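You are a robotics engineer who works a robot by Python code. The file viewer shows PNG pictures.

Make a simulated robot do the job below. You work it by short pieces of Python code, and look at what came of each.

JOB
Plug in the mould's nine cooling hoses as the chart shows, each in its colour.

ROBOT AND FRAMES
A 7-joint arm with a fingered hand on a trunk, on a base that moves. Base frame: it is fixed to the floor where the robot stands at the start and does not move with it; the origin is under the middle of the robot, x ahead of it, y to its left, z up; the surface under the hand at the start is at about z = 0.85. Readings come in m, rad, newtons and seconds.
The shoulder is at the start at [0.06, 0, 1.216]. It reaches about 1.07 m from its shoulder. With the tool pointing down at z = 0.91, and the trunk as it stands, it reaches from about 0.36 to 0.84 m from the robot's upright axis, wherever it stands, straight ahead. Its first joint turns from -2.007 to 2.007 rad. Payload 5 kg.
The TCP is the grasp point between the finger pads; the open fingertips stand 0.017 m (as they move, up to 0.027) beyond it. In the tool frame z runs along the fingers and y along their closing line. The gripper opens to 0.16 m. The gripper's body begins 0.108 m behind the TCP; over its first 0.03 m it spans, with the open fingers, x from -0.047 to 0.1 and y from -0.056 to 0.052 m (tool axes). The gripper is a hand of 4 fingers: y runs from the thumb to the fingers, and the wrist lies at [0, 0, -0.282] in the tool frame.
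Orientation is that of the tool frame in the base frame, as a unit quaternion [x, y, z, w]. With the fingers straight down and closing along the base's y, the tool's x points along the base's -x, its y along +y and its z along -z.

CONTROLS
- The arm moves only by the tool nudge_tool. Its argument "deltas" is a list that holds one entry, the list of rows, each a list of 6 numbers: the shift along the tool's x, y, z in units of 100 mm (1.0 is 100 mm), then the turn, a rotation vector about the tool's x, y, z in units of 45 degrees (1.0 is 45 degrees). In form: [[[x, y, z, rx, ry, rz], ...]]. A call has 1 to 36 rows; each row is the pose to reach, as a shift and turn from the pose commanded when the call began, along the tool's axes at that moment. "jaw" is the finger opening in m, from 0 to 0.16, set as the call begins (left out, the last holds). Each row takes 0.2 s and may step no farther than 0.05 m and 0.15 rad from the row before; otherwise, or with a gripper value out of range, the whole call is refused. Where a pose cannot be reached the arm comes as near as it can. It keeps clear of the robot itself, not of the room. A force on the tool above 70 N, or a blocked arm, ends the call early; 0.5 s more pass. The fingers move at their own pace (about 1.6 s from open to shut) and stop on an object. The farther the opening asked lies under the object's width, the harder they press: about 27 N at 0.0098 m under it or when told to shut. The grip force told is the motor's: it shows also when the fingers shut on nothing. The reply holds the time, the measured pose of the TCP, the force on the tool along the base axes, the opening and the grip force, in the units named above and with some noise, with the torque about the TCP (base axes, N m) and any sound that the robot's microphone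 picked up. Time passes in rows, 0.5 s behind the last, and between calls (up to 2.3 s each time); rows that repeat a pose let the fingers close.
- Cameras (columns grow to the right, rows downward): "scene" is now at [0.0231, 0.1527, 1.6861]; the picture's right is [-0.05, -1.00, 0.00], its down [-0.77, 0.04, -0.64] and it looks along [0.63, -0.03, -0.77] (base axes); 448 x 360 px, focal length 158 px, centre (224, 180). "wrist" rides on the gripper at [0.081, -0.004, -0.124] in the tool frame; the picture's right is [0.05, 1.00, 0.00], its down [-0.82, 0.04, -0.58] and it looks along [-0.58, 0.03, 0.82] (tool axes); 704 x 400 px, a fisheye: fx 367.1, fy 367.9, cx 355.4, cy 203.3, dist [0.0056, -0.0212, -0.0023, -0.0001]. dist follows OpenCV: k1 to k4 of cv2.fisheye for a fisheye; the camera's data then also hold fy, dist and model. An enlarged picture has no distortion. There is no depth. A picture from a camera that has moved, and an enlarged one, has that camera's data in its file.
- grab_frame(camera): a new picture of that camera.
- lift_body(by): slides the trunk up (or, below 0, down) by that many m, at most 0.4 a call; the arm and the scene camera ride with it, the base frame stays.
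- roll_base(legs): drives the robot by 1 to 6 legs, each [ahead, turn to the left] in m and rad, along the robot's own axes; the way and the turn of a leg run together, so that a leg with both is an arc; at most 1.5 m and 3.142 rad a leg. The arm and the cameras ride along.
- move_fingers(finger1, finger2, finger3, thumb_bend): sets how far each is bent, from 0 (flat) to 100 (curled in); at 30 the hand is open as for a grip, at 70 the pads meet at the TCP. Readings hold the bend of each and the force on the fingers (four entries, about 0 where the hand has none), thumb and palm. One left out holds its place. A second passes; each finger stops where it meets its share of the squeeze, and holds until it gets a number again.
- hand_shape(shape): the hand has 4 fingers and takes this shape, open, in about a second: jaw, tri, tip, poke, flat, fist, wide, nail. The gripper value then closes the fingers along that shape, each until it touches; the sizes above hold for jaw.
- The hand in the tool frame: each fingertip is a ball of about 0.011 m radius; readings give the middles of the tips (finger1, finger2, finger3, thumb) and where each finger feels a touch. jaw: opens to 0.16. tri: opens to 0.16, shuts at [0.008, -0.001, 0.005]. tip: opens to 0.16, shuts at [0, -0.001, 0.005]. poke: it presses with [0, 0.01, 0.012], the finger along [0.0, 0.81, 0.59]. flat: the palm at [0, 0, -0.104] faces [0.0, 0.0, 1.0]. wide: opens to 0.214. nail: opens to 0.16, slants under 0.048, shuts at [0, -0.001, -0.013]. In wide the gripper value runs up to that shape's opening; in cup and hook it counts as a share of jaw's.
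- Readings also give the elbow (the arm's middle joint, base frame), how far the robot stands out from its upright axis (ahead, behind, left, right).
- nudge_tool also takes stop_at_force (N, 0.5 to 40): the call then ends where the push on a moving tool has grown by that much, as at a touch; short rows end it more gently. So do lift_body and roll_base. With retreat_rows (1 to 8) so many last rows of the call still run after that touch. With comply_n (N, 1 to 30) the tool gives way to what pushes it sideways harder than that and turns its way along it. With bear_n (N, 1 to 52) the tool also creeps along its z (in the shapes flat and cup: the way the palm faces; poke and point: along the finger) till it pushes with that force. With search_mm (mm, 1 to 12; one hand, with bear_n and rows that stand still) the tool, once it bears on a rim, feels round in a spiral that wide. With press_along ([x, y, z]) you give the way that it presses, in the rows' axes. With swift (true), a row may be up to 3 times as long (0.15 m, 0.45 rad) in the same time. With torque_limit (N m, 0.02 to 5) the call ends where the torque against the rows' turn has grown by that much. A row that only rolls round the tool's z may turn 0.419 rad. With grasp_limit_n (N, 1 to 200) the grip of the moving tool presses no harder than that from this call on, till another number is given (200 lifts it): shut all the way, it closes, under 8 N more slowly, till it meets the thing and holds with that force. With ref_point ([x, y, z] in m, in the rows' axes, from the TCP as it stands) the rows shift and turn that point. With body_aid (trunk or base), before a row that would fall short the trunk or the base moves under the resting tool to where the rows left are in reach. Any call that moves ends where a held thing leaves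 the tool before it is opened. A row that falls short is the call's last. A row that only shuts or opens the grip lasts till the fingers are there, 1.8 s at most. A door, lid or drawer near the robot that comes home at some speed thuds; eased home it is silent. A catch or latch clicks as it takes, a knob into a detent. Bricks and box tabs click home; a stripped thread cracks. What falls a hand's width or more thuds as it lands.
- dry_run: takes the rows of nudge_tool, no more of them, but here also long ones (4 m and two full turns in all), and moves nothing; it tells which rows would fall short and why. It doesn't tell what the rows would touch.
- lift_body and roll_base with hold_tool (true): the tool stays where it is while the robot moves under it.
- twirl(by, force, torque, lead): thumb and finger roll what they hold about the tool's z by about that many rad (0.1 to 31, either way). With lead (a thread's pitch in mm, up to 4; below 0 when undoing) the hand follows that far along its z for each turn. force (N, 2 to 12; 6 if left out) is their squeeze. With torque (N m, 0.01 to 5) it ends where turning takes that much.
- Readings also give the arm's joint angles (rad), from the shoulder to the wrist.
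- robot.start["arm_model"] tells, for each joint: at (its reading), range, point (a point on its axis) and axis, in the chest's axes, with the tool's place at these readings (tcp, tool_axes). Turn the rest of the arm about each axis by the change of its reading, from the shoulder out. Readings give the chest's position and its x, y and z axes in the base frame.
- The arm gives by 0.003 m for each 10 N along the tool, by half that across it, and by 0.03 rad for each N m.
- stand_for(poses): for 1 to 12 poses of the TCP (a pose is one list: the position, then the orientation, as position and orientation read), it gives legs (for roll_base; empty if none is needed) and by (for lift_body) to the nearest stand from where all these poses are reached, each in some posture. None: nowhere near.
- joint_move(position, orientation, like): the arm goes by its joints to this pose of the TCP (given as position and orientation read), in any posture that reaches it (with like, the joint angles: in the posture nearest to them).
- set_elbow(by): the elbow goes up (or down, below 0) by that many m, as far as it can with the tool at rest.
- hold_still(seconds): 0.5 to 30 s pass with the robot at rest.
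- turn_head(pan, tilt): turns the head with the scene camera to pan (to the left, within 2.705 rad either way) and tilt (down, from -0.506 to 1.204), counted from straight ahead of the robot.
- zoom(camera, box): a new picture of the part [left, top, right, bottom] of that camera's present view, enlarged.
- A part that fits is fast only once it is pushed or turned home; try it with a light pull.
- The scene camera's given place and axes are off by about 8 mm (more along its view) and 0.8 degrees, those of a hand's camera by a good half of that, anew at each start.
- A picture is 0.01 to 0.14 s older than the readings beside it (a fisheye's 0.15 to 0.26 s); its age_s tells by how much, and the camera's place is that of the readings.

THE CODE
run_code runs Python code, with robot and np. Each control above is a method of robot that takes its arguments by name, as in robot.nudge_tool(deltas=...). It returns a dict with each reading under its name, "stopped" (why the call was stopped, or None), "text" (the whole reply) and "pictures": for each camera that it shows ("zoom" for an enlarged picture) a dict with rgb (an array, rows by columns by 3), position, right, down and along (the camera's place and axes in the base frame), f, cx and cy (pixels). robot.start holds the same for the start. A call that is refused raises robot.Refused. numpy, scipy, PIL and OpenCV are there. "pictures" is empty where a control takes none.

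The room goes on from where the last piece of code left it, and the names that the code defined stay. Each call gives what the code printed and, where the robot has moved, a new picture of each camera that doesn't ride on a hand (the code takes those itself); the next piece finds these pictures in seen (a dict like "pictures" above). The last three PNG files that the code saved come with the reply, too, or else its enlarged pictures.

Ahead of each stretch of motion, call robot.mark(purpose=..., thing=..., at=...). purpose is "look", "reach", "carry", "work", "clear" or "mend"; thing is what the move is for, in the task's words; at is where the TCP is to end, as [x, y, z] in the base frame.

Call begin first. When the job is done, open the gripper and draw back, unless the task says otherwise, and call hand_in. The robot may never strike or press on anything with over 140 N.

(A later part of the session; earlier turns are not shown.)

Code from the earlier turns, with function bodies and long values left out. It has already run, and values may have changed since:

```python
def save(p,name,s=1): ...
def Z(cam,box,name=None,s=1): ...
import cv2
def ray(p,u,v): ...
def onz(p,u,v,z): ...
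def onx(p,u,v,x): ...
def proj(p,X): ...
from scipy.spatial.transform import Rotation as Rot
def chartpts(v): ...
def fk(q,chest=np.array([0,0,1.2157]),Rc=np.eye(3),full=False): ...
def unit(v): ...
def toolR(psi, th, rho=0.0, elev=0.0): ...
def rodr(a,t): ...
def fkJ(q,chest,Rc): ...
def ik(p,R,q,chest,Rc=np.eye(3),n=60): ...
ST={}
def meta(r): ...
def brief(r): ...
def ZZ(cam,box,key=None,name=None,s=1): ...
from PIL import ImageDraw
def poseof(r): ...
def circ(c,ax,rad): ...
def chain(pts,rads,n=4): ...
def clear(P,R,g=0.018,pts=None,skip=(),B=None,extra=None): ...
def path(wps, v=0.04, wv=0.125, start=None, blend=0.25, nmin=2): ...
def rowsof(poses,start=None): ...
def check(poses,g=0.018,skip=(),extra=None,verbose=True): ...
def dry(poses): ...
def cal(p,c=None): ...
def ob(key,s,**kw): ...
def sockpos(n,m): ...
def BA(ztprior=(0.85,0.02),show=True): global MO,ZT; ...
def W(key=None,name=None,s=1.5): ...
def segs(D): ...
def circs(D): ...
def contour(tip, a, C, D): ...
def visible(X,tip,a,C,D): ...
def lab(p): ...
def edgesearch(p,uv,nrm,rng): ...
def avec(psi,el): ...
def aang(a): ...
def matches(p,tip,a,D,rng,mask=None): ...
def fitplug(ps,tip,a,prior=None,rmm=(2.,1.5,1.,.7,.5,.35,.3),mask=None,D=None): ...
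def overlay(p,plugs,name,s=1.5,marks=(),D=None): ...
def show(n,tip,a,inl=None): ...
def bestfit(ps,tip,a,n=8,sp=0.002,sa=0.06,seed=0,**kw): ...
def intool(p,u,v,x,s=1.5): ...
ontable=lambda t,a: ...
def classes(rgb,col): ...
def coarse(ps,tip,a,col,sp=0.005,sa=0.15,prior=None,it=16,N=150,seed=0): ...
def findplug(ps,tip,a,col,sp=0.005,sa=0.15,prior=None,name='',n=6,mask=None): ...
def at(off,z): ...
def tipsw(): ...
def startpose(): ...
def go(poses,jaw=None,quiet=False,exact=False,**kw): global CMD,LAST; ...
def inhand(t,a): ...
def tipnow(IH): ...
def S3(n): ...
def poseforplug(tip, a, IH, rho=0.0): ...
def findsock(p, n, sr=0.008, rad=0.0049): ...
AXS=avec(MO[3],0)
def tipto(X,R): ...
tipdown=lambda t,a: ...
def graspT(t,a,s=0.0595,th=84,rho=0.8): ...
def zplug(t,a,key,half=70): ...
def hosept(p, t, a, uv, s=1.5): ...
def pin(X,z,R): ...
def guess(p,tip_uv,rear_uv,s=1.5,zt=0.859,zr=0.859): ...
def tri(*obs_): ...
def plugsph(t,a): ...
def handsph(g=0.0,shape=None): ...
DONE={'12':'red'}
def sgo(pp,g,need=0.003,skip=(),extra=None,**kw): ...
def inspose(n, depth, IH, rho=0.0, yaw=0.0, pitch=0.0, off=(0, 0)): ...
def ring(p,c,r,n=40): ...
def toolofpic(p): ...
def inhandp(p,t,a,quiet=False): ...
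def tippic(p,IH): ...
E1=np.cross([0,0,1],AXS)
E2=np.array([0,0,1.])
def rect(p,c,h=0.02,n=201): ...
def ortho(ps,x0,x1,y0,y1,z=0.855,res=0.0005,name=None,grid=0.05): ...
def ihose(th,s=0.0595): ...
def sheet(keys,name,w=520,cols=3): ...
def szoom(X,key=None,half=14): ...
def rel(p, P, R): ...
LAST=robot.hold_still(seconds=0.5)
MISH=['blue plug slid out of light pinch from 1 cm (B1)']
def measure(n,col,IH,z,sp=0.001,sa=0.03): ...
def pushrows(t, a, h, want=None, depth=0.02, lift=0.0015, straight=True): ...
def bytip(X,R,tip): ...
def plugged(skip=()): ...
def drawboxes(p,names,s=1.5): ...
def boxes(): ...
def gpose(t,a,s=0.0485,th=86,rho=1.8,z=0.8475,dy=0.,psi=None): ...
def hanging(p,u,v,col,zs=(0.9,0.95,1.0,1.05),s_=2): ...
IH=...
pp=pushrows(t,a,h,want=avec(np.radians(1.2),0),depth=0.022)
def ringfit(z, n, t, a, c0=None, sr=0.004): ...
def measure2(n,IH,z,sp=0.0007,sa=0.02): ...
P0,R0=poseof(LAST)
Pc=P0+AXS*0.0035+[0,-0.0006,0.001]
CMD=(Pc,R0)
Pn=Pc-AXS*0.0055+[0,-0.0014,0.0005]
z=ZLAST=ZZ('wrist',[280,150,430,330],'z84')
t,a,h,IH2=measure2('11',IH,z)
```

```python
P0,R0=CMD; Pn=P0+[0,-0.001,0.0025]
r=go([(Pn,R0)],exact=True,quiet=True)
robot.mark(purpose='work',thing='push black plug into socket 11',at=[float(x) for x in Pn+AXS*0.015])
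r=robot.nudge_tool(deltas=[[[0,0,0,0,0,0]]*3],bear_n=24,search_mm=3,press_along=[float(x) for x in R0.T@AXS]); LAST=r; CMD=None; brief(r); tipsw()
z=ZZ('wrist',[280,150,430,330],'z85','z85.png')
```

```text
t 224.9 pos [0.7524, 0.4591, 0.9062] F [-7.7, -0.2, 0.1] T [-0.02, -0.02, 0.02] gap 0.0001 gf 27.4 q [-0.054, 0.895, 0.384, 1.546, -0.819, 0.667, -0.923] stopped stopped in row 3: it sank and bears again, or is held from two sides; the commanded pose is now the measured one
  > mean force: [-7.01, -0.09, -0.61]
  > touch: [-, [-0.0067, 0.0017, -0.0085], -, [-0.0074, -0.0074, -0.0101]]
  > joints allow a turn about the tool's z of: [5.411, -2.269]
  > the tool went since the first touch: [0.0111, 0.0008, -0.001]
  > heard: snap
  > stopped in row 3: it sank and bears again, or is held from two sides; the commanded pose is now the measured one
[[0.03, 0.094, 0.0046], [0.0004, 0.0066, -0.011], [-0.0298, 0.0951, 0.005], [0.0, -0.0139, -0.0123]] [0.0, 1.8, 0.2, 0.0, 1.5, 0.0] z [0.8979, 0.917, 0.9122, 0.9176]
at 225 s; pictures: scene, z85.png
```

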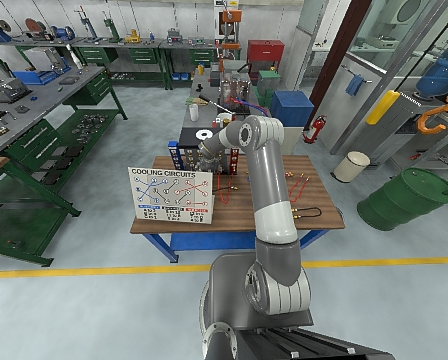

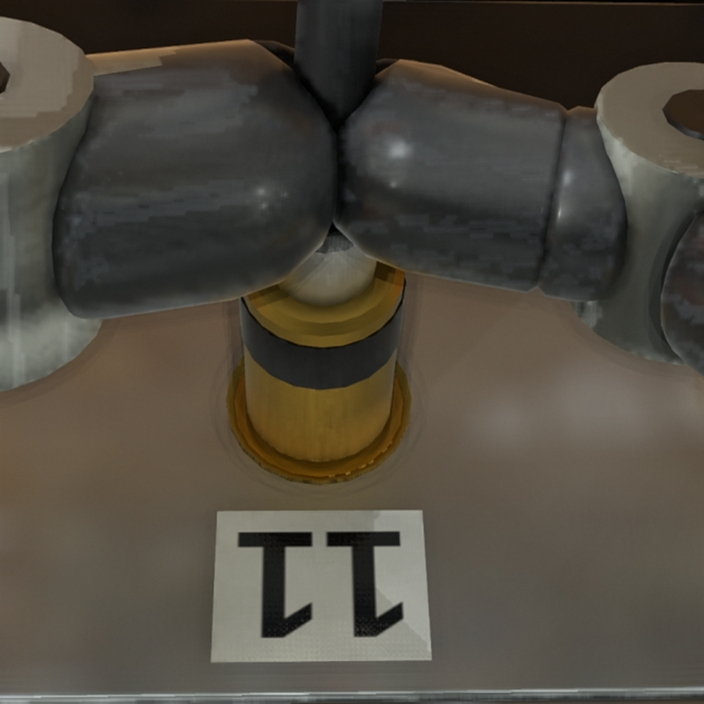

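```python
DONE['11']='black'
def rollabout(P,R,n,deg,dx=0.):
    c=S3(n); Q=Rot.from_rotvec(AXS*np.radians(deg)).as_matrix(); return c+Q@(P-c)+AXS*dx,Q@R
P0,R0=poseof(LAST)
robot.mark(purpose='clear',thing='black plug in 11',at=[0.71,0.44,0.97])
pp=[rollabout(P0,R0,'11',d,x) for d,x in((0,-0.004),(2,-0.010),(7,-0.017),(12,-0.022),(15,-0.025))]
r=sgo(pp,0.004,need=-0.002,skip=('p11',))
z=ZZ('wrist',[280,150,430,330],'z86','z86.png')
Pb,Rb=pp[-1]
pp=[(Pb,Rb),(Pb,Rb)]+path([(Pb-Rb[:,2]*0.045,Rb)],start=(Pb,Rb),v=0.025)
r=sgo(pp,0.016,need=0.0,skip=('p11',),jaw=0.016,exact=True); tipsw()
w=W('w86','w86.png',1.3); s=ZZ('scene',[195,150,275,220],'s86','s86.png',1.5)
```

```text
5 rows; ik err 0.0000 q [ 0.22  0.9   0.59  1.71 -0.68  0.43 -1.  ] 
  clear: [(0.0048, ('f3', 'p9'), 0), (0.0062, ('f3', 'mould'), 0), (0.0065, ('th', 'p12'), 1), (0.021, ('f1', 'p9'), 0), (0.0266, ('palm', 'mould'), 0), (0.0268, ('f3', 'mbase'), 0)]
t 226.4 pos [0.7309, 0.461, 0.9053] F [0.8, 0.3, 0.8] T [-0.09, 0.03, 0.1] gap 0.0001 gf 26.9 q [0.211, 0.897, 0.585, 1.705, -0.682, 0.433, -0.998] stopped None
  > touch: [-, [-0.0076, 0.0007, -0.008], -, [-0.0077, -0.0088, -0.0095]]
  > joints allow a turn about the tool's z of: [5.585, -2.269]
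  > heard: pop
  err mm [ 3.5 -0.  -2. ] deg 0.47
6 rows; ik err 0.0001 q [ 0.29  0.81  0.65  1.77 -0.65  0.48 -1.04] 
  clear: [(0.0072, ('th', 'p12'), 0), (0.0313, ('f3', 'mould'), 0), (0.0337, ('f3', 'p9'), 0), (0.0363, ('cam', 'chart'), 5), (0.0449, ('f1', 'p9'), 0), (0.0469, ('th', 'table'), 0)]
t 228.8 pos [0.7196, 0.4485, 0.9475] F [-0.5, 0.0, -0.4] T [0.0, -0.02, -0.01] gap 0.0175 gf 0.1 q [0.284, 0.808, 0.648, 1.768, -0.656, 0.482, -1.04] stopped None
  > joints allow a turn about the tool's z of: [5.585, -2.269]
  err mm [ 3.3  0.1 -1.5] deg 0.48
[[0.0302, 0.1244, -0.0153], [0.0002, 0.0189, -0.0113], [-0.0313, 0.1238, -0.0154], [-0.0002, -0.0207, -0.0137]] [0.0, 0.0, 0.0, 0.1, 0.1, 0.0] z [0.9907, 0.9634, 1.0053, 0.9542]
at 229 s; pictures: scene, z86.png, w86.png, s86.png
```

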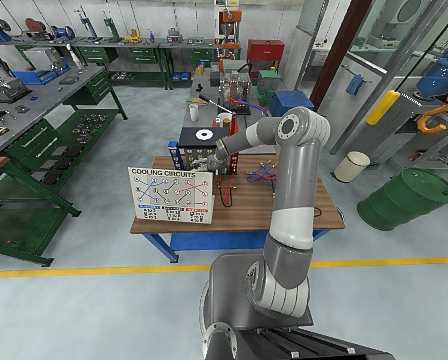

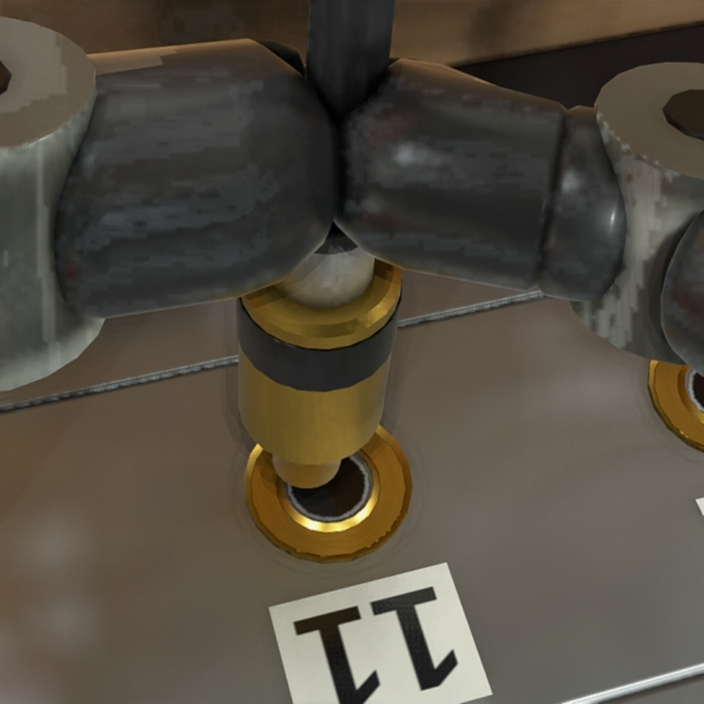

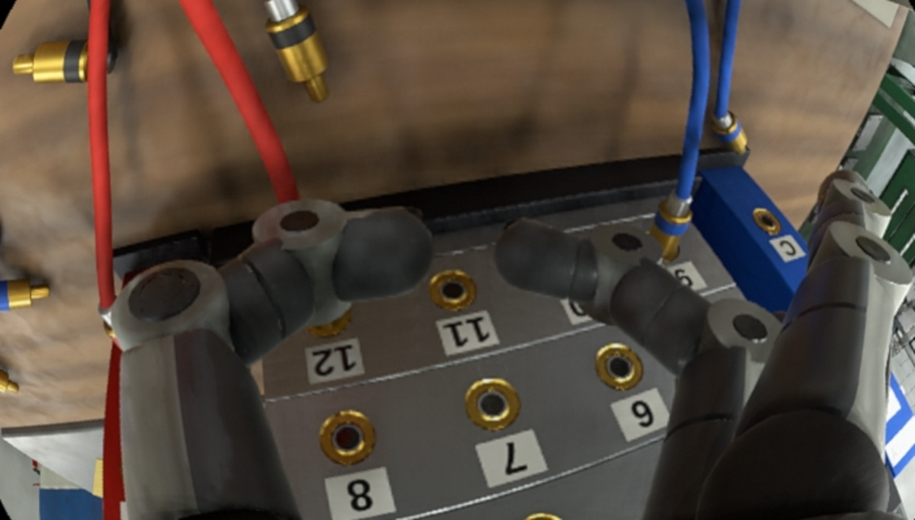

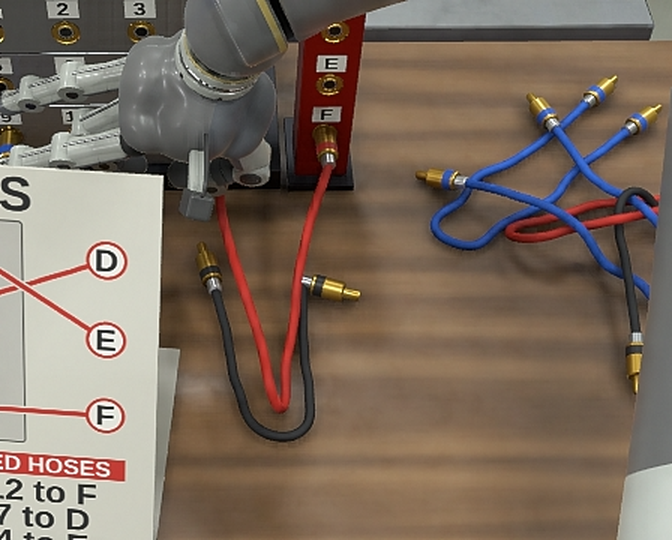

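```python
MISH.append('black plug pulled back out of 11 by my own hand while backing off, dropped 6 cm on bench')
del DONE['11']
_go0=go
def go(poses,**kw):
    r=_go0(poses,**kw)
    for l in r['text'].split('\n'):
        if l.startswith('heard'): HEARD.append((r['time'],l))
    return r
HEARD=[]
s=szoom([0.62,0.36,0.86],'s87',20)
tl,al=findplug([s],[0.725,0.43,0.859],avec(np.radians(12),0),'black',sp=0.015,prior=ontable,name='K1 stiff')
tr,ar=findplug([s],[0.655,0.265,0.859],avec(np.radians(-102),0),'black',sp=0.012,prior=ontable,name='K1 swivel')
overlay(s,[(tl,al),(tr,ar)],'o.png',2)
ts,as_=findplug([ST['s82']],[0.645,0.267,0.856],avec(np.radians(-110),-0.3),'black',sp=0.012,sa=0.3,prior=lambda t,a:[(t[2]-0.854)/0.002],name='swivel in s82'); print(ts-as_*0.05)
overlay(ST['s82'],[(ts,as_)],'a.png',2.5)
```

```text
K1 stiff tip [0.7155 0.4106 0.8586] psi 12.9 el -0.8 inl (97, 291)
K1 swivel tip [0.6573 0.2769 0.859 ] psi -109.5 el 0.2 inl (93, 369)
swivel in s82 tip [0.6566 0.2798 0.8532] psi -94.0 el -24.8 inl (105, 281)
[0.6598 0.3251 0.8742]
at 229 s; pictures: o.png, a.png
```

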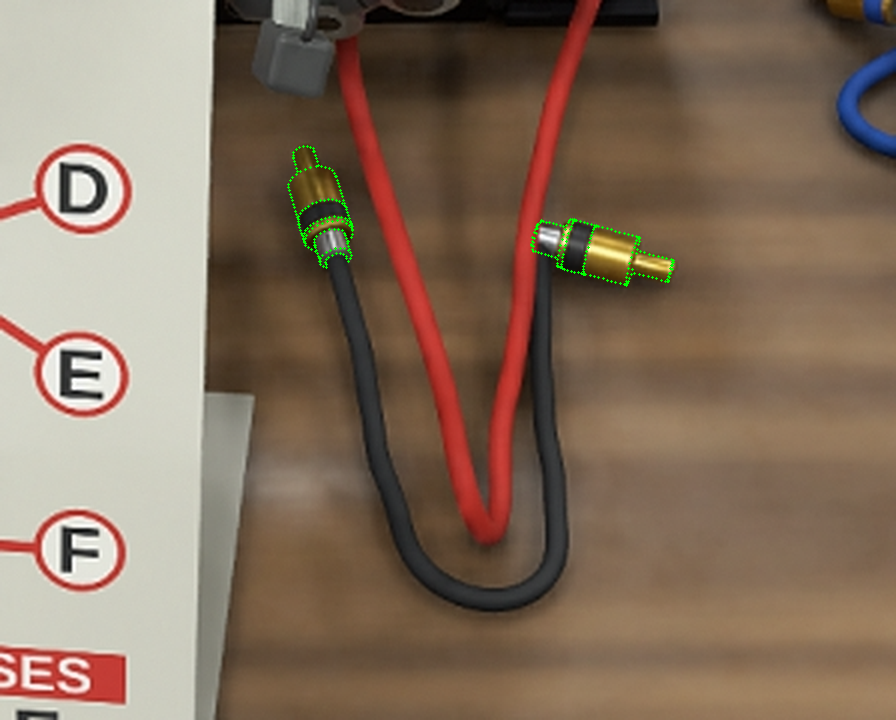

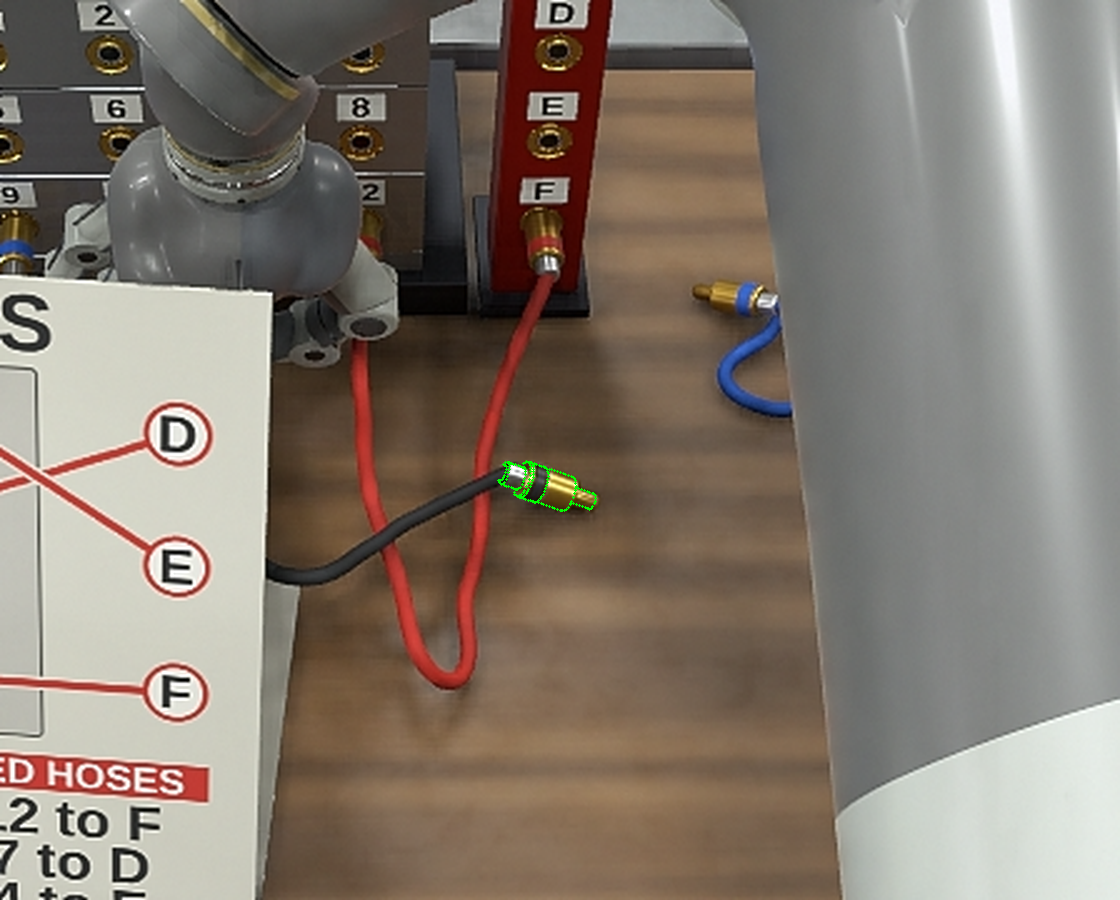

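```python
Pg,Rg=gpose(tl,al,0.060,85,1.2,0.8478); print(Pg)
left=np.array([-al[1],al[0],0]); Rs=toolR(10,88,4)
robot.mark(purpose='mend',thing='black hose behind its plug (for socket 11 again)',at=[float(x) for x in Pg])
wps=[(Pg+left*0.052+[0.02,0,0.075],toolR(6,86,9)),(Pg+left*0.046+[0.012,0,0.026],Rs),(Pg+[0,0,0.020],Rg)]
pp=path(wps,v=0.02,blend=0.15)
r=sgo(pp,0.019,skip=('table',),jaw=0.019)
if r:
    tipsw(); w=W('w88','w88.png',1.3); z=zplug(tl,al,'z88',60)
    t1,a1=findplug([z],tl,al,'black',sp=0.005,sa=0.1,prior=ontable,name='K1 stiff'); overlay(z,[(t1,a1)],'o.png',1)
```

```text
[0.6577 0.3992 0.8478]
10 rows; ik err 0.0001 q [ 0.15  0.87  0.5   1.78 -0.87  0.66 -1.19] 
  clear: [(-0.0107, ('f1', 'gusR'), 9), (0.0191, ('f1', 'plate'), 9), (0.0192, ('cam', 'chart'), 3), (0.0227, ('fore', 'chart'), 8), (0.0264, ('wr', 'chart'), 8), (0.0314, ('th', 'p12'), 0)]
NOT RUN
at 229 s; pictures: none, as the robot has not moved
```

```python
Pg,Rg=gpose(tl,al,0.0605,85,1.2,0.8478,psi=-3); left=np.array([0,1.,0]); Rs=toolR(-3,88,4)
wps=[(Pg+left*0.05+[0.028,0,0.075],toolR(0,86,10)),(Pg+left*0.044+[0.012,0,0.026],Rs),(Pg+[0,0,0.020],Rg)]
pp=path(wps,v=0.02,blend=0.15)
r=sgo(pp,0.019,skip=('table',),jaw=0.02)
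if r:
    tipsw(); w=W('w88','w88.png',1.3); z=zplug(tl,al,'z88',60)
    t1,a1=findplug([z],tl,al,'black',sp=0.005,sa=0.1,prior=ontable,name='K1 stiff'); overlay(z,[(t1,a1)],'o.png',1)
```

```text
9 rows; ik err 0.0001 q [ 0.08  0.85  0.43  1.78 -0.81  0.64 -0.92] 
  clear: [(0.0182, ('fore', 'chart'), 8), (0.0212, ('f1', 'gusR'), 8), (0.0213, ('f1', 'plate'), 8), (0.0221, ('wr', 'chart'), 8), (0.0237, ('f3', 'p9'), 4), (0.0304, ('th', 'p12'), 0)]
t 231.1 pos [0.6577, 0.3995, 0.8668] F [0.8, 3.0, 1.0] T [-0.14, 0.0, 0.05] gap 0.0183 gf 0.0 q [0.08, 0.853, 0.429, 1.777, -0.798, 0.649, -0.942] stopped None
  > joints allow a turn about the tool's z of: [5.585, -2.269]
  err mm [-0.   0.7 -1. ] deg 0.38
[[0.0302, 0.1244, -0.0153], [-0.0005, 0.0208, -0.01], [-0.0303, 0.125, -0.0155], [-0.0006, -0.0219, -0.0136]] [0.0, 0.0, 0.0, 0.0, 0.0, 0.0] z [0.8823, 0.8773, 0.8875, 0.8799]
K1 stiff tip [0.7157 0.4114 0.8585] psi 13.6 el 0.1 inl (97, 549)
at 231 s; pictures: scene, w88.png, o.png
```

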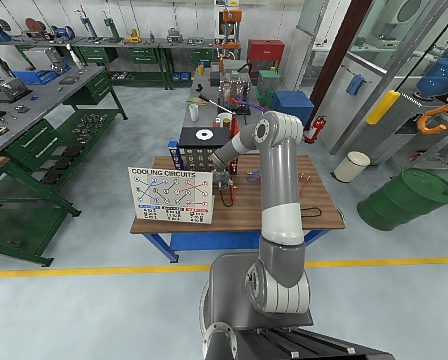

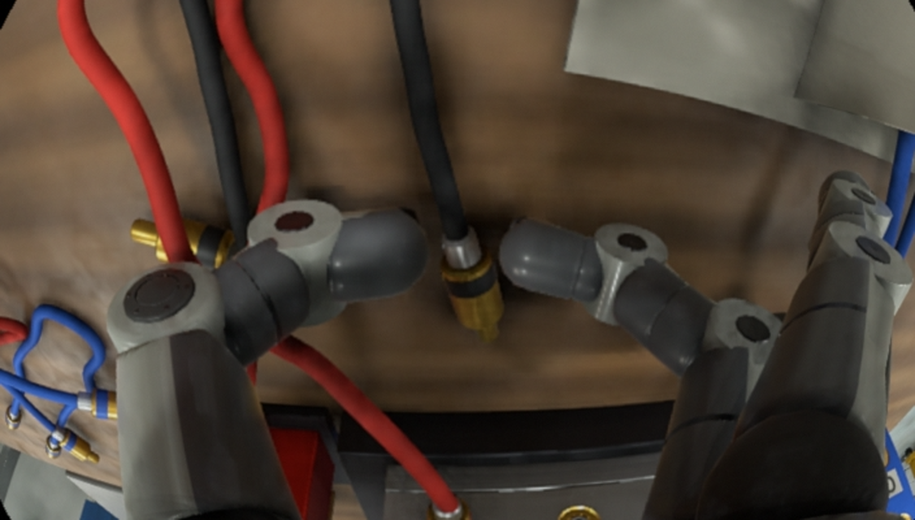

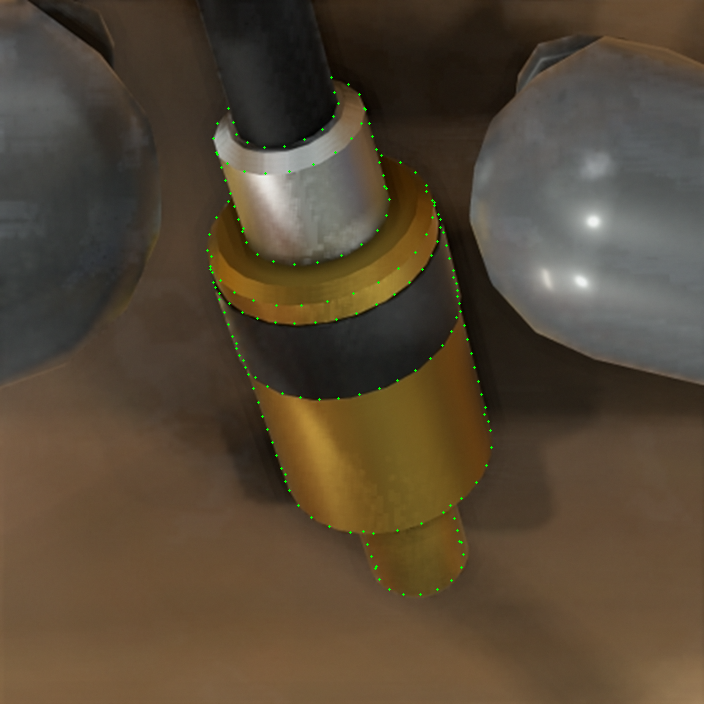

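```python
Pg,Rg=rel(z,*gpose(t1,a1,0.060,85,1.2,0.8472,psi=-3))
r=go(path([(Pg+[0,0,0.004],Rg)],v=0.012)+[(Pg,Rg)],exact=True); tipsw()
w=W('w89','w89.png',1.3); z=ZZ('wrist',[280,130,430,310],'z89')
t2,a2=findplug([z],t1,a1,'black',sp=0.002,sa=0.05,prior=ontable,name='K1 stiff'); inhandp(z,t2,a2)
```

```text
t 232.2 pos [0.66, 0.3983, 0.8493] F [0.3, 2.1, 6.2] T [-0.24, 0.01, 0.09] gap 0.0198 gf 0.2 q [0.065, 0.89, 0.407, 1.759, -0.81, 0.625, -0.925] stopped None
  > touch: [-, [0.006, 0.014, -0.0006], -, [0.0055, -0.0157, -0.002]]
  > joints allow a turn about the tool's z of: [5.585, -2.269]
  err mm [0.9 1.2 0.8] deg 0.35
[[0.0302, 0.1244, -0.0153], [0.0, 0.0205, -0.0127], [-0.0303, 0.125, -0.0155], [-0.0007, -0.0237, -0.0138]] [0.1, 1.6, 0.0, 0.1, 0.4, 0.0] z [0.8642, 0.8623, 0.8696, 0.8627]
K1 stiff tip [0.7168 0.4112 0.8581] psi 14.5 el 0.3 inl (101, 550)
  in hand: s 0.0589 off [ 0.0003 -0.      0.0036] theta 85.1 yaw 17.2 tip [-0.0558  0.0159 -0.0046]
at 232 s; pictures: scene, w89.png
```

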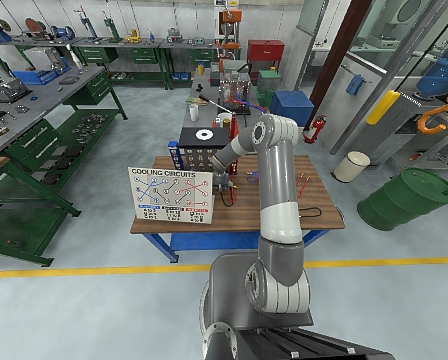

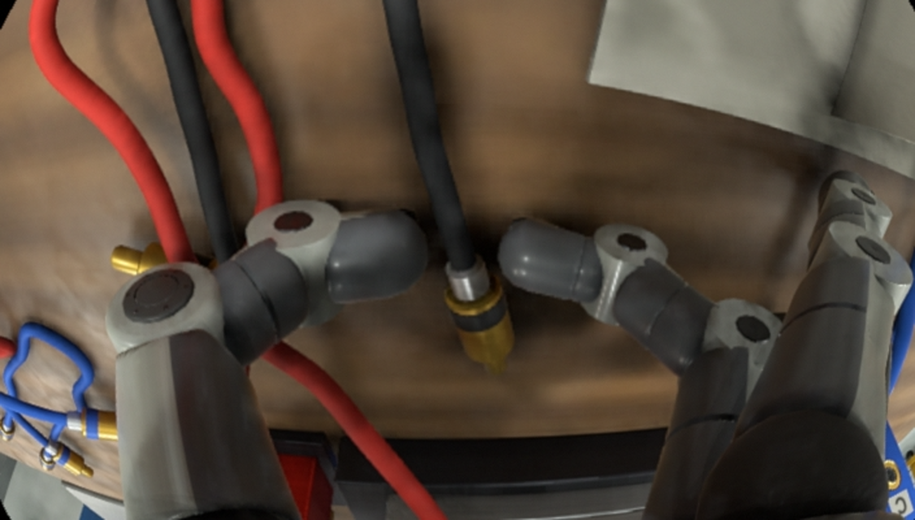

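```python
P0,R0=CMD
r=go([(P0-[0.0007,0,0],R0)]*4,jaw=0.0,exact=True); tipsw()
robot.mark(purpose='carry',thing='black hose plug to socket 11',at=[0.75,0.456,0.905])
pp=[(P0+[0,h*0.35,h],R0) for h in(0.005,0.012,0.022)]
pp+=path([(np.array([0.652,0.412,0.91]),toolR(-3,86,3)),(np.array([0.645,0.375,0.975]),toolR(-8,86,4,0)),(np.array([0.625,0.29,1.07]),toolR(-15,84,2,18)),(np.array([0.615,0.175,1.155]),toolR(-15,84,0,38))],start=pp[-1],v=0.028)
r=sgo(pp,0.004,need=0.003,skip=('table',),exact=True)
if r:
    tipsw(); w=W('w90','w90.png',1.0); s=ZZ('scene',[190,120,300,230],'s90','s90.png',2)
```

```text
t 233.6 pos [0.6604, 0.3958, 0.8485] F [-1.8, -1.2, 5.4] T [-0.1, 0.0, -0.04] gap 0.0068 gf 0.1 q [0.068, 0.888, 0.407, 1.765, -0.808, 0.62, -0.922] stopped None
  > mean force: [-0.46, -0.22, 5.0]
  > touch: [-, [0.0004, 0.0091, -0.0053], -, [0.0043, -0.0088, -0.0021]]
  > joints allow a turn about the tool's z of: [5.585, -2.269]
  err mm [ 2.  -1.3  0. ] deg 0.22
[[0.0302, 0.1244, -0.0153], [0.0004, 0.0158, -0.0115], [-0.0303, 0.125, -0.0155], [0.0001, -0.0145, -0.0146]] [0.0, 1.9, 0.0, 0.1, 2.6, 0.0] z [0.8637, 0.8602, 0.869, 0.8627]
19 rows; ik err 0.0002 q [ 0.43 -0.06  0.34  2.41 -1.32  0.12 -0.18] 
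  clear: [(0.0063, ('f1', 'plate'), 1), (0.0136, ('fore', 'chart'), 0), (0.0176, ('wr', 'chart'), 0), (0.0179, ('cam', 'chart'), 5), (0.0195, ('f1', 'gusR'), 1), (0.0233, ('palm', 'chart'), 6)]
t 238.2 pos [0.6164, 0.1752, 1.1533] F [-0.1, -0.4, -1.1] T [-0.01, -0.01, 0.02] gap 0.0005 gf 26.9 q [0.408, -0.058, 0.307, 2.41, -1.356, 0.124, -0.141] stopped None
  > touch: [-, [-0.008, 0.0056, -0.0119], -, [-0.0077, -0.0023, -0.0131]]
  > joints allow a turn about the tool's z of: [5.934, -2.793]
  err mm [ 1.4  0.2 -1.7] deg 0.26
[[0.0295, 0.0939, 0.0038], [0.0002, 0.011, -0.0123], [-0.0296, 0.0952, 0.0044], [-0.0006, -0.0103, -0.0149]] [0.0, 0.9, 0.0, 0.0, 0.8, 0.0] z [1.1304, 1.162, 1.171, 1.1644]
at 239 s; pictures: scene, w90.png, s90.png
```

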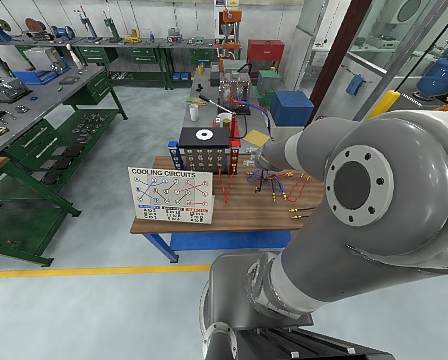

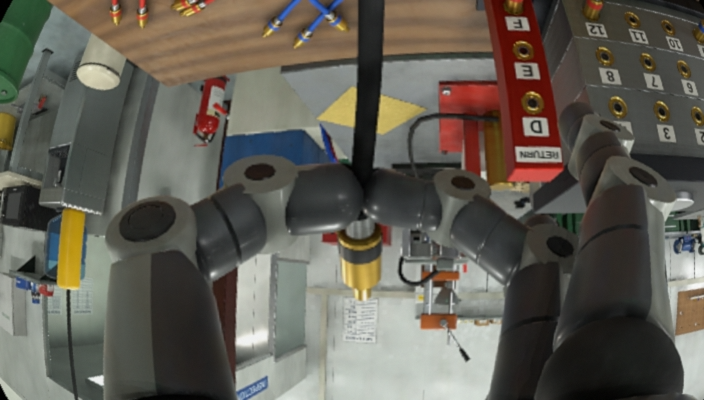

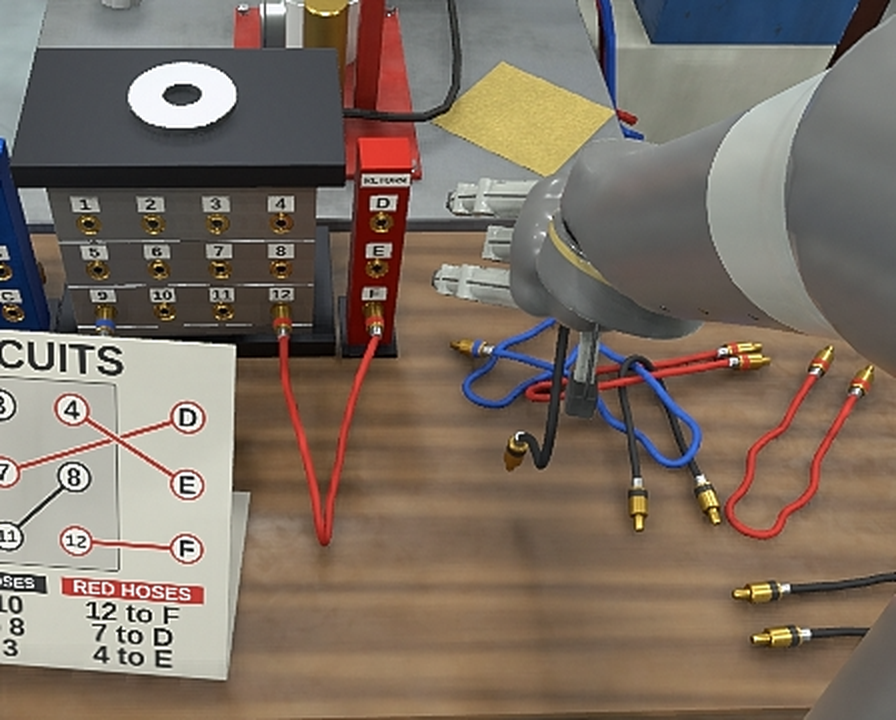

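```python
z=ZZ('wrist',[280,150,430,330],'z91'); P,R=toolofpic(z)
t6,a6=findplug([z],P+R@ihose(81)[0],R@ihose(81)[1],'black',sp=0.003,sa=0.08,name='held'); IH=inhandp(z,t6,a6)
P11,R11=inspose('11',-0.017,IH,10,1)
wps=[(np.array([0.605,0.19,1.115]),toolR(-15,84,0,34)),(np.array([0.63,0.27,1.05]),toolR(-12,84,2,18)),(np.array([0.69,0.38,0.99]),toolR(-4,84,6,3)),(np.array([0.712,0.447,0.955]),toolR(0,82,10,0)),(P11,R11)]
pp=path(wps,v=0.028)
r=sgo(pp,0.004,need=0.005,exact=True)
if r:
    tipsw(); w=W('w92','w92.png',1.3); z=ZLAST=ZZ('wrist',[280,150,430,330],'z92')
    s=ZZ('scene',[195,150,275,220],'s92','s92.png',1.5)
    t,a,h,IH=measure('11','black',IH,z)
```

```text
held tip [0.6532 0.1709 1.2011] psi -8.5 el 42.6 inl (106, 431)
  in hand: s 0.0606 off [0.0002 0.002  0.0023] theta 88.9 yaw 5.1 tip [-0.0601  0.0059 -0.0095]
17 rows; ik err 0.0002 q [ 0.17  0.99  0.63  1.48 -0.75  0.9  -1.16] 
  clear: [(0.0138, ('f3', 'p9'), 16), (0.0139, ('th', 'p12'), 16), (0.0244, ('cam', 'chart'), 12), (0.027, ('palm', 'top'), 16), (0.0295, ('palm', 'mould'), 16), (0.0317, ('f3', 'mould'), 16)]
t 247.7 pos [0.7188, 0.4564, 0.9023] F [-0.1, -0.4, -0.8] T [-0.03, -0.01, 0.02] gap 0.0 gf 12.1 q [0.194, 1.005, 0.661, 1.487, -0.792, 0.906, -1.14] stopped None
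  > touch: [-, [-0.0068, 0.0056, -0.0097], -, [-0.0092, -0.0037, -0.0114]]
  > joints allow a turn about the tool's z of: [5.585, -1.92]
  err mm [ 0.8  0.1 -0.7] deg 0.38
[[0.0299, 0.0933, 0.0053], [-0.0001, 0.0121, -0.0122], [-0.0305, 0.094, 0.0046], [-0.0002, -0.0112, -0.0143]] [0.1, 0.6, 0.0, 0.0, 1.0, 0.1] z [0.9133, 0.9165, 0.9148, 0.9144]
held tip [0.7779 0.4525 0.9097] psi -2.5 el 0.0 inl 33
  in hand: s 0.0604 off [0.0001 0.0025 0.0043] theta 89.1 yaw 1.7 tip [-0.0602  0.0027 -0.0078]
  hole off [-0.2  0.1] r 5.4 sc 0.47  tip-hole mm [-17.2  -3.1  -4.2]
at 248 s; pictures: scene, w92.png, s92.png, o.png
```

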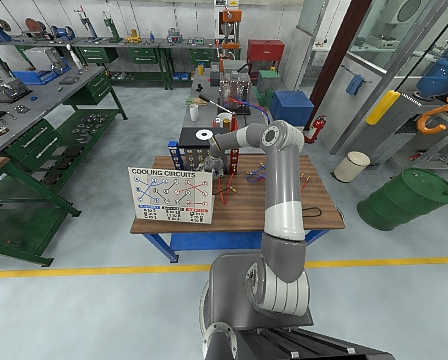

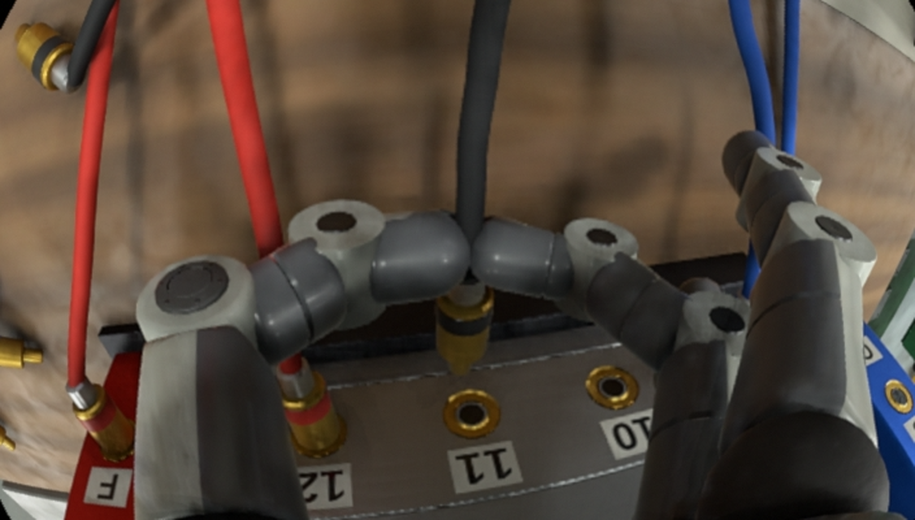

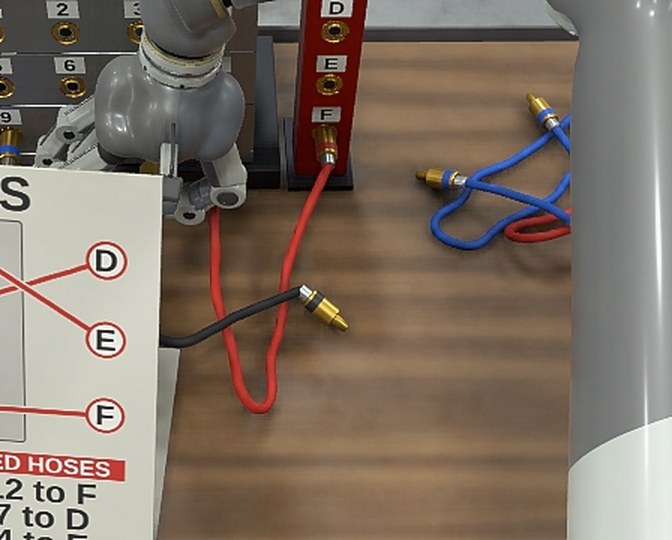

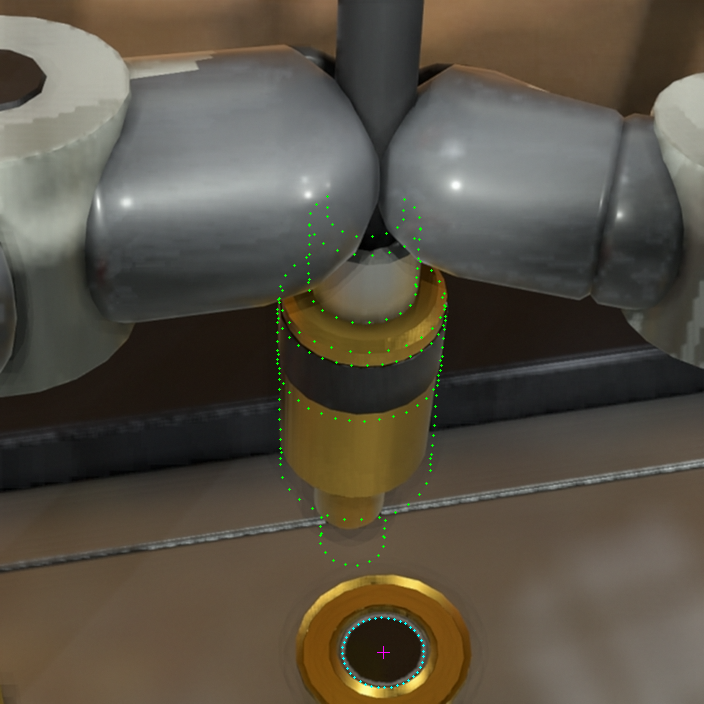

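```python
def refit(z,IH,dth=(-9,-6,-3,0,3,6),dyaw=(-4,0,4)):
    P,R=toolofpic(z); t,a=tippic(z,IH); piv=t-a*0.052; out=[]
    for i in dth:
        for j in dyaw:
            Q=Rot.from_rotvec(-R[:,1]*np.radians(i)+np.cross(a,R[:,1])*np.radians(j)).as_matrix(); a0=Q@a
            try: out.append(fitplug([z],piv+a0*0.052,a0,rmm=(1.2,.8,.5,.35,.3,.25)))
            except Exception as e: pass
    out.sort(key=lambda o:-o[2]); t,a,inl=out[0]
    return bestfit([z],t,a,n=4,sp=0.0005,sa=0.01,rmm=(.5,.35,.3,.25))
def measure(n,col,IH,z,**kw):
    t,a,inl=refit(z,IH,**kw); show('held',t,a,inl); ih=inhandp(z,t,a)
    uv,c0,r0,sc=findsock(z,n); c1=ringfit(z,n,t,a,sr=0.004); h=S3(n)+c0[0]*E1+c0[1]*E2
    if sc<0.3: h=S3(n)+c1[0]*E1+c1[1]*E2
    print('  hole off',np.round(c0*1000,1),'ring',np.round(c1*1000,1),'r %.1f sc %.2f'%(r0*1000,sc),' tip-hole mm',np.round((t-h)*1000,1))
    im=overlay(z,[(t,a)],None,1,marks=[h]); d=ImageDraw.Draw(im)
    for u,v in ring(z,h,r0): d.ellipse([u-1,v-1,u+1,v+1],fill='cyan')
    im.save('o.png'); return t,a,h,ih
t,a,h,IH=measure('11','black',IH,z)
```

```text
held tip [0.7772 0.453  0.9039] psi -2.2 el -7.4 inl 81
  in hand: s 0.0604 off [0.0004 0.003  0.0024] theta 81.8 yaw 0.6 tip [-0.0594  0.0021 -0.0019]
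  hole off [-0.2  0.1] ring [-0.2 -0.6] r 5.4 sc 0.47  tip-hole mm [-17.9  -2.6 -10.1]
at 248 s; pictures: o.png
```

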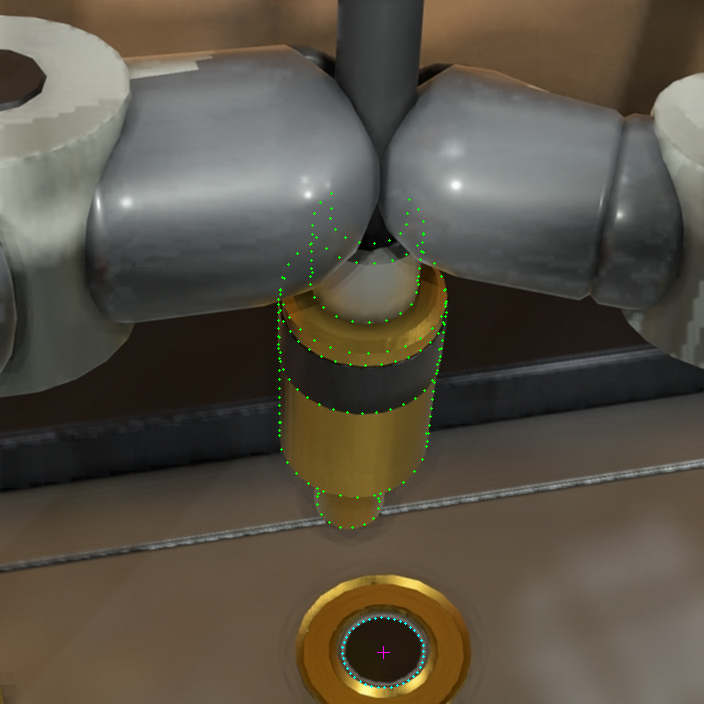

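```python
def alignpose(t,a,h,d=-0.004,want=None):
    want=AXS if want is None else unit(want); P0,R0=CMD; Pp,Rp=toolofpic(ZLAST); tc=P0+(t-Pp)
    ax=np.cross(a,want); Q=Rot.from_rotvec(unit(ax)*np.arcsin(min(1,np.linalg.norm(ax)))).as_matrix() if np.linalg.norm(ax)>1e-6 else np.eye(3)
    return tc+(h+AXS*d-t)+Q@(P0-tc),Q@R0
def seat(n,col,bear=24,mm=3):
    global LAST,CMD
    P0,R0=CMD if CMD is not None else poseof(LAST)
    robot.mark(purpose='work',thing='push %s plug into socket %s'%(col,n),at=[float(x) for x in P0+AXS*0.017])
    r=robot.nudge_tool(deltas=[[[0,0,0,0,0,0]]*3],bear_n=bear,search_mm=mm,press_along=[float(x) for x in R0.T@AXS]); LAST=r; CMD=None; brief(r); tipsw()
    ok='snap' in r['text'] and 'pop' not in r['text']
    if ok: DONE[n]=col
    return ok
pp=path([alignpose(t,a,h,-0.006,avec(np.radians(1),0))],v=0.008,wv=0.06)
r=sgo(pp,0.004,need=0.0,exact=True)
z=ZLAST=ZZ('wrist',[280,150,430,330],'z93'); t,a,h,IH=measure('11','black',IH,z,dth=(-3,0,3),dyaw=(-2,0,2))
```

```text
4 rows; ik err 0.0002 q [ 0.2   0.96  0.65  1.57 -0.83  0.74 -1.08] 
  clear: [(0.0036, ('th', 'p12'), 3), (0.012, ('f3', 'p9'), 3), (0.0262, ('f3', 'mould'), 3), (0.0277, ('palm', 'top'), 0), (0.0294, ('palm', 'mould'), 0), (0.0363, ('f1', 'p9'), 3)]
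t 249.1 pos [0.7325, 0.4552, 0.9049] F [0.1, 0.8, -0.2] T [-0.02, -0.01, 0.01] gap 0.0 gf 12.6 q [0.197, 0.965, 0.646, 1.562, -0.827, 0.744, -1.084] stopped None
  > touch: [-, [-0.0076, 0.0056, -0.0089], -, [-0.009, -0.0043, -0.01]]
  > joints allow a turn about the tool's z of: [5.585, -2.094]
  err mm [ 1.9 -0.5 -0.6] deg 0.14
held tip [0.7918 0.4563 0.9143] psi 0.3 el -0.2 inl 64
  in hand: s 0.0615 off [0.0005 0.0033 0.0037] theta 82.0 yaw -0.2 tip [-0.0604  0.0016 -0.0007]
  hole off [0.7 2.5] ring [0.6 1.8] r 5.3 sc 0.43  tip-hole mm [-3.4 -0.3 -2. ]
at 249 s; pictures: scene, o.png
```

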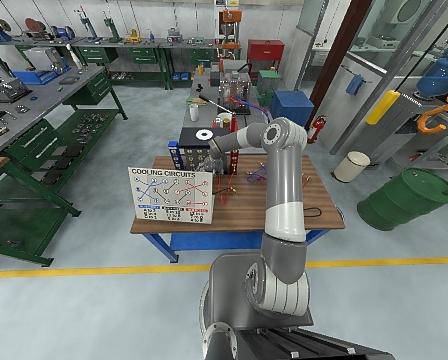

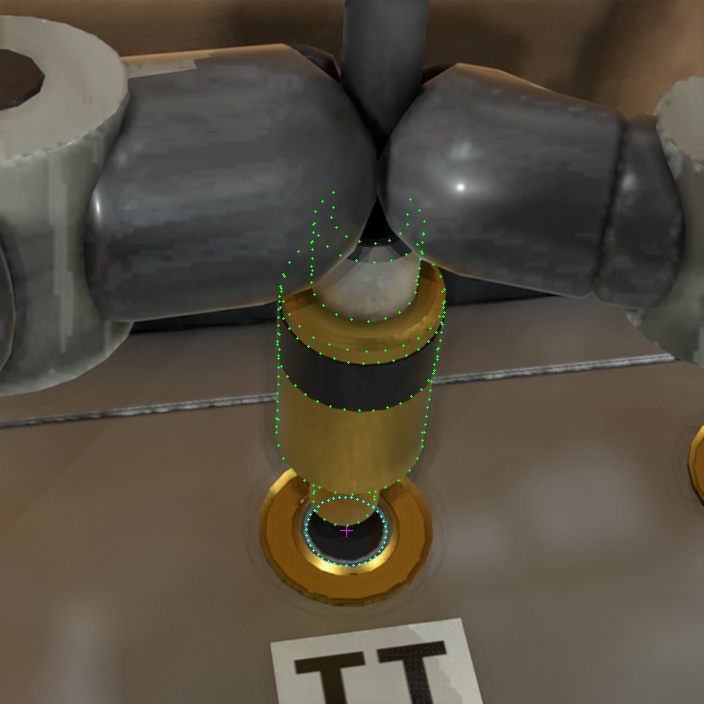

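```python
P0,R0=CMD; r=go([(P0+[0.002,0.0003,0.0012],R0)],exact=True,quiet=True)
ok=seat('11','black')
z=ZZ('wrist',[280,150,430,330],'z94','z94.png'); print(ok)
```

```text
t 254.4 pos [0.7511, 0.455, 0.9045] F [-6.0, -0.4, 0.1] T [0.01, -0.01, 0.01] gap 0.0 gf 27.4 q [0.178, 0.958, 0.611, 1.569, -0.836, 0.635, -0.998] stopped stopped in row 3: it sank and bears again, or is held from two sides; the commanded pose is now the measured one
  > mean force: [-6.83, -0.57, -0.59]
  > touch: [-, [-0.0066, 0.0066, -0.0084], -, [-0.0078, -0.0041, -0.0106]]
  > joints allow a turn about the tool's z of: [5.411, -2.094]
  > the tool went since the first touch: [0.0104, 0.0007, -0.0017]
  > heard: snap
  > stopped in row 3: it sank and bears again, or is held from two sides; the commanded pose is now the measured one
[[0.03, 0.0939, 0.0051], [0.0005, 0.0109, -0.0118], [-0.0304, 0.0945, 0.0046], [0.0007, -0.0108, -0.0139]] [0.1, 1.8, 0.1, 0.1, 4.0, 0.1] z [0.9119, 0.9178, 0.9251, 0.9155]
True
at 254 s; pictures: scene, z94.png
```

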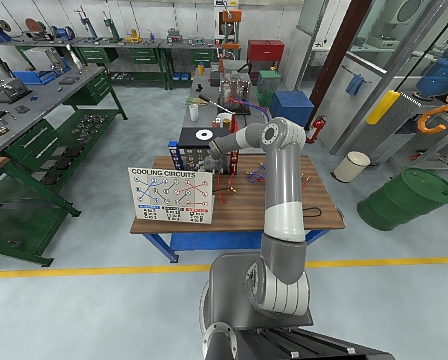

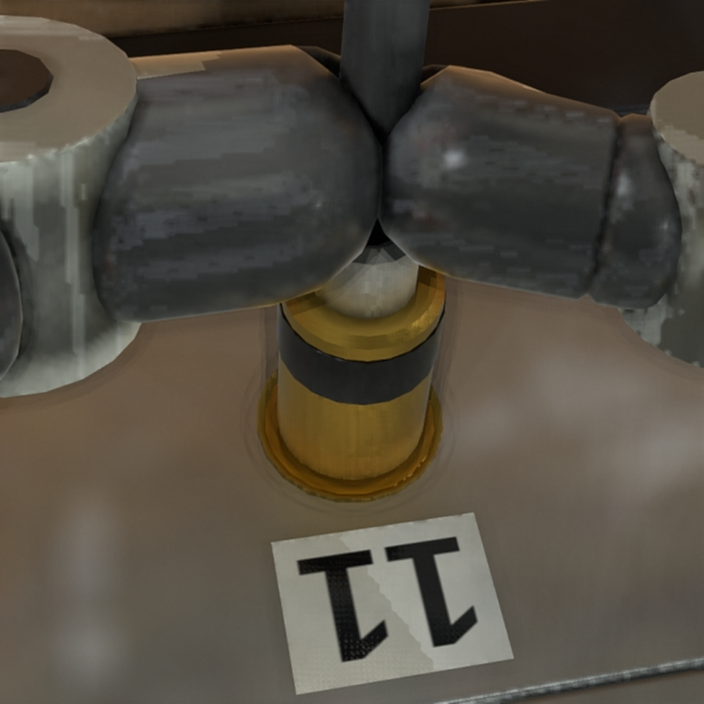

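```python
def letgo(n,jaw=0.013,up=0.045,shift=(0,0,0),extra=None):
    P0,R0=poseof(LAST); robot.mark(purpose='clear',thing='%s plug in %s'%(DONE.get(n),n),at=[float(x) for x in P0-R0[:,2]*up])
    Pb=P0-AXS*0.001+np.array(shift)
    pp=[(P0,R0),(Pb,R0),(Pb-R0[:,2]*0.002-AXS*0.001,R0)]; pp+=path([(Pb-R0[:,2]*up-AXS*0.006,R0)],start=pp[-1],v=0.02)
    check(pp,jaw,extra=plugged(skip=(n,))); r=go(pp,jaw=jaw); tipsw(); return r
r=letgo('11',shift=(0,0.0015,0))
w=W('w95','w95.png',1.5); s=szoom([0.64,0.37,0.88],'s95',18); save(s,'s95.png',2)
```

```text
7 rows; ik err 0.0001 q [ 0.23  0.86  0.66  1.65 -0.81  0.67 -1.02] 
  clear: [(-0.0086, ('th', 'p12'), 0), (0.0085, ('f3', 'mould'), 0), (0.0159, ('f3', 'p9'), 1), (0.0189, ('f1', 'p9'), 0), (0.0198, ('palm', 'mould'), 0), (0.0234, ('palm', 'top'), 0)]
t 258.0 pos [0.7394, 0.4507, 0.9439] F [-0.1, 1.3, -0.1] T [0.01, -0.01, 0.01] gap 0.014 gf 0.0 q [0.227, 0.864, 0.653, 1.635, -0.806, 0.672, -1.028] stopped None
  > joints allow a turn about the tool's z of: [5.585, -2.094]
  err mm [ 5.   2.8 -3.7] deg 0.11
[[0.0297, 0.1252, -0.0153], [0.0, 0.0173, -0.0123], [-0.0295, 0.1252, -0.0155], [-0.0001, -0.0199, -0.0144]] [0.0, 0.0, 0.0, 0.0, 0.0, 0.1] z [0.9773, 0.9591, 0.9898, 0.9537]
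at 258 s; pictures: scene, w95.png, s95.png
```

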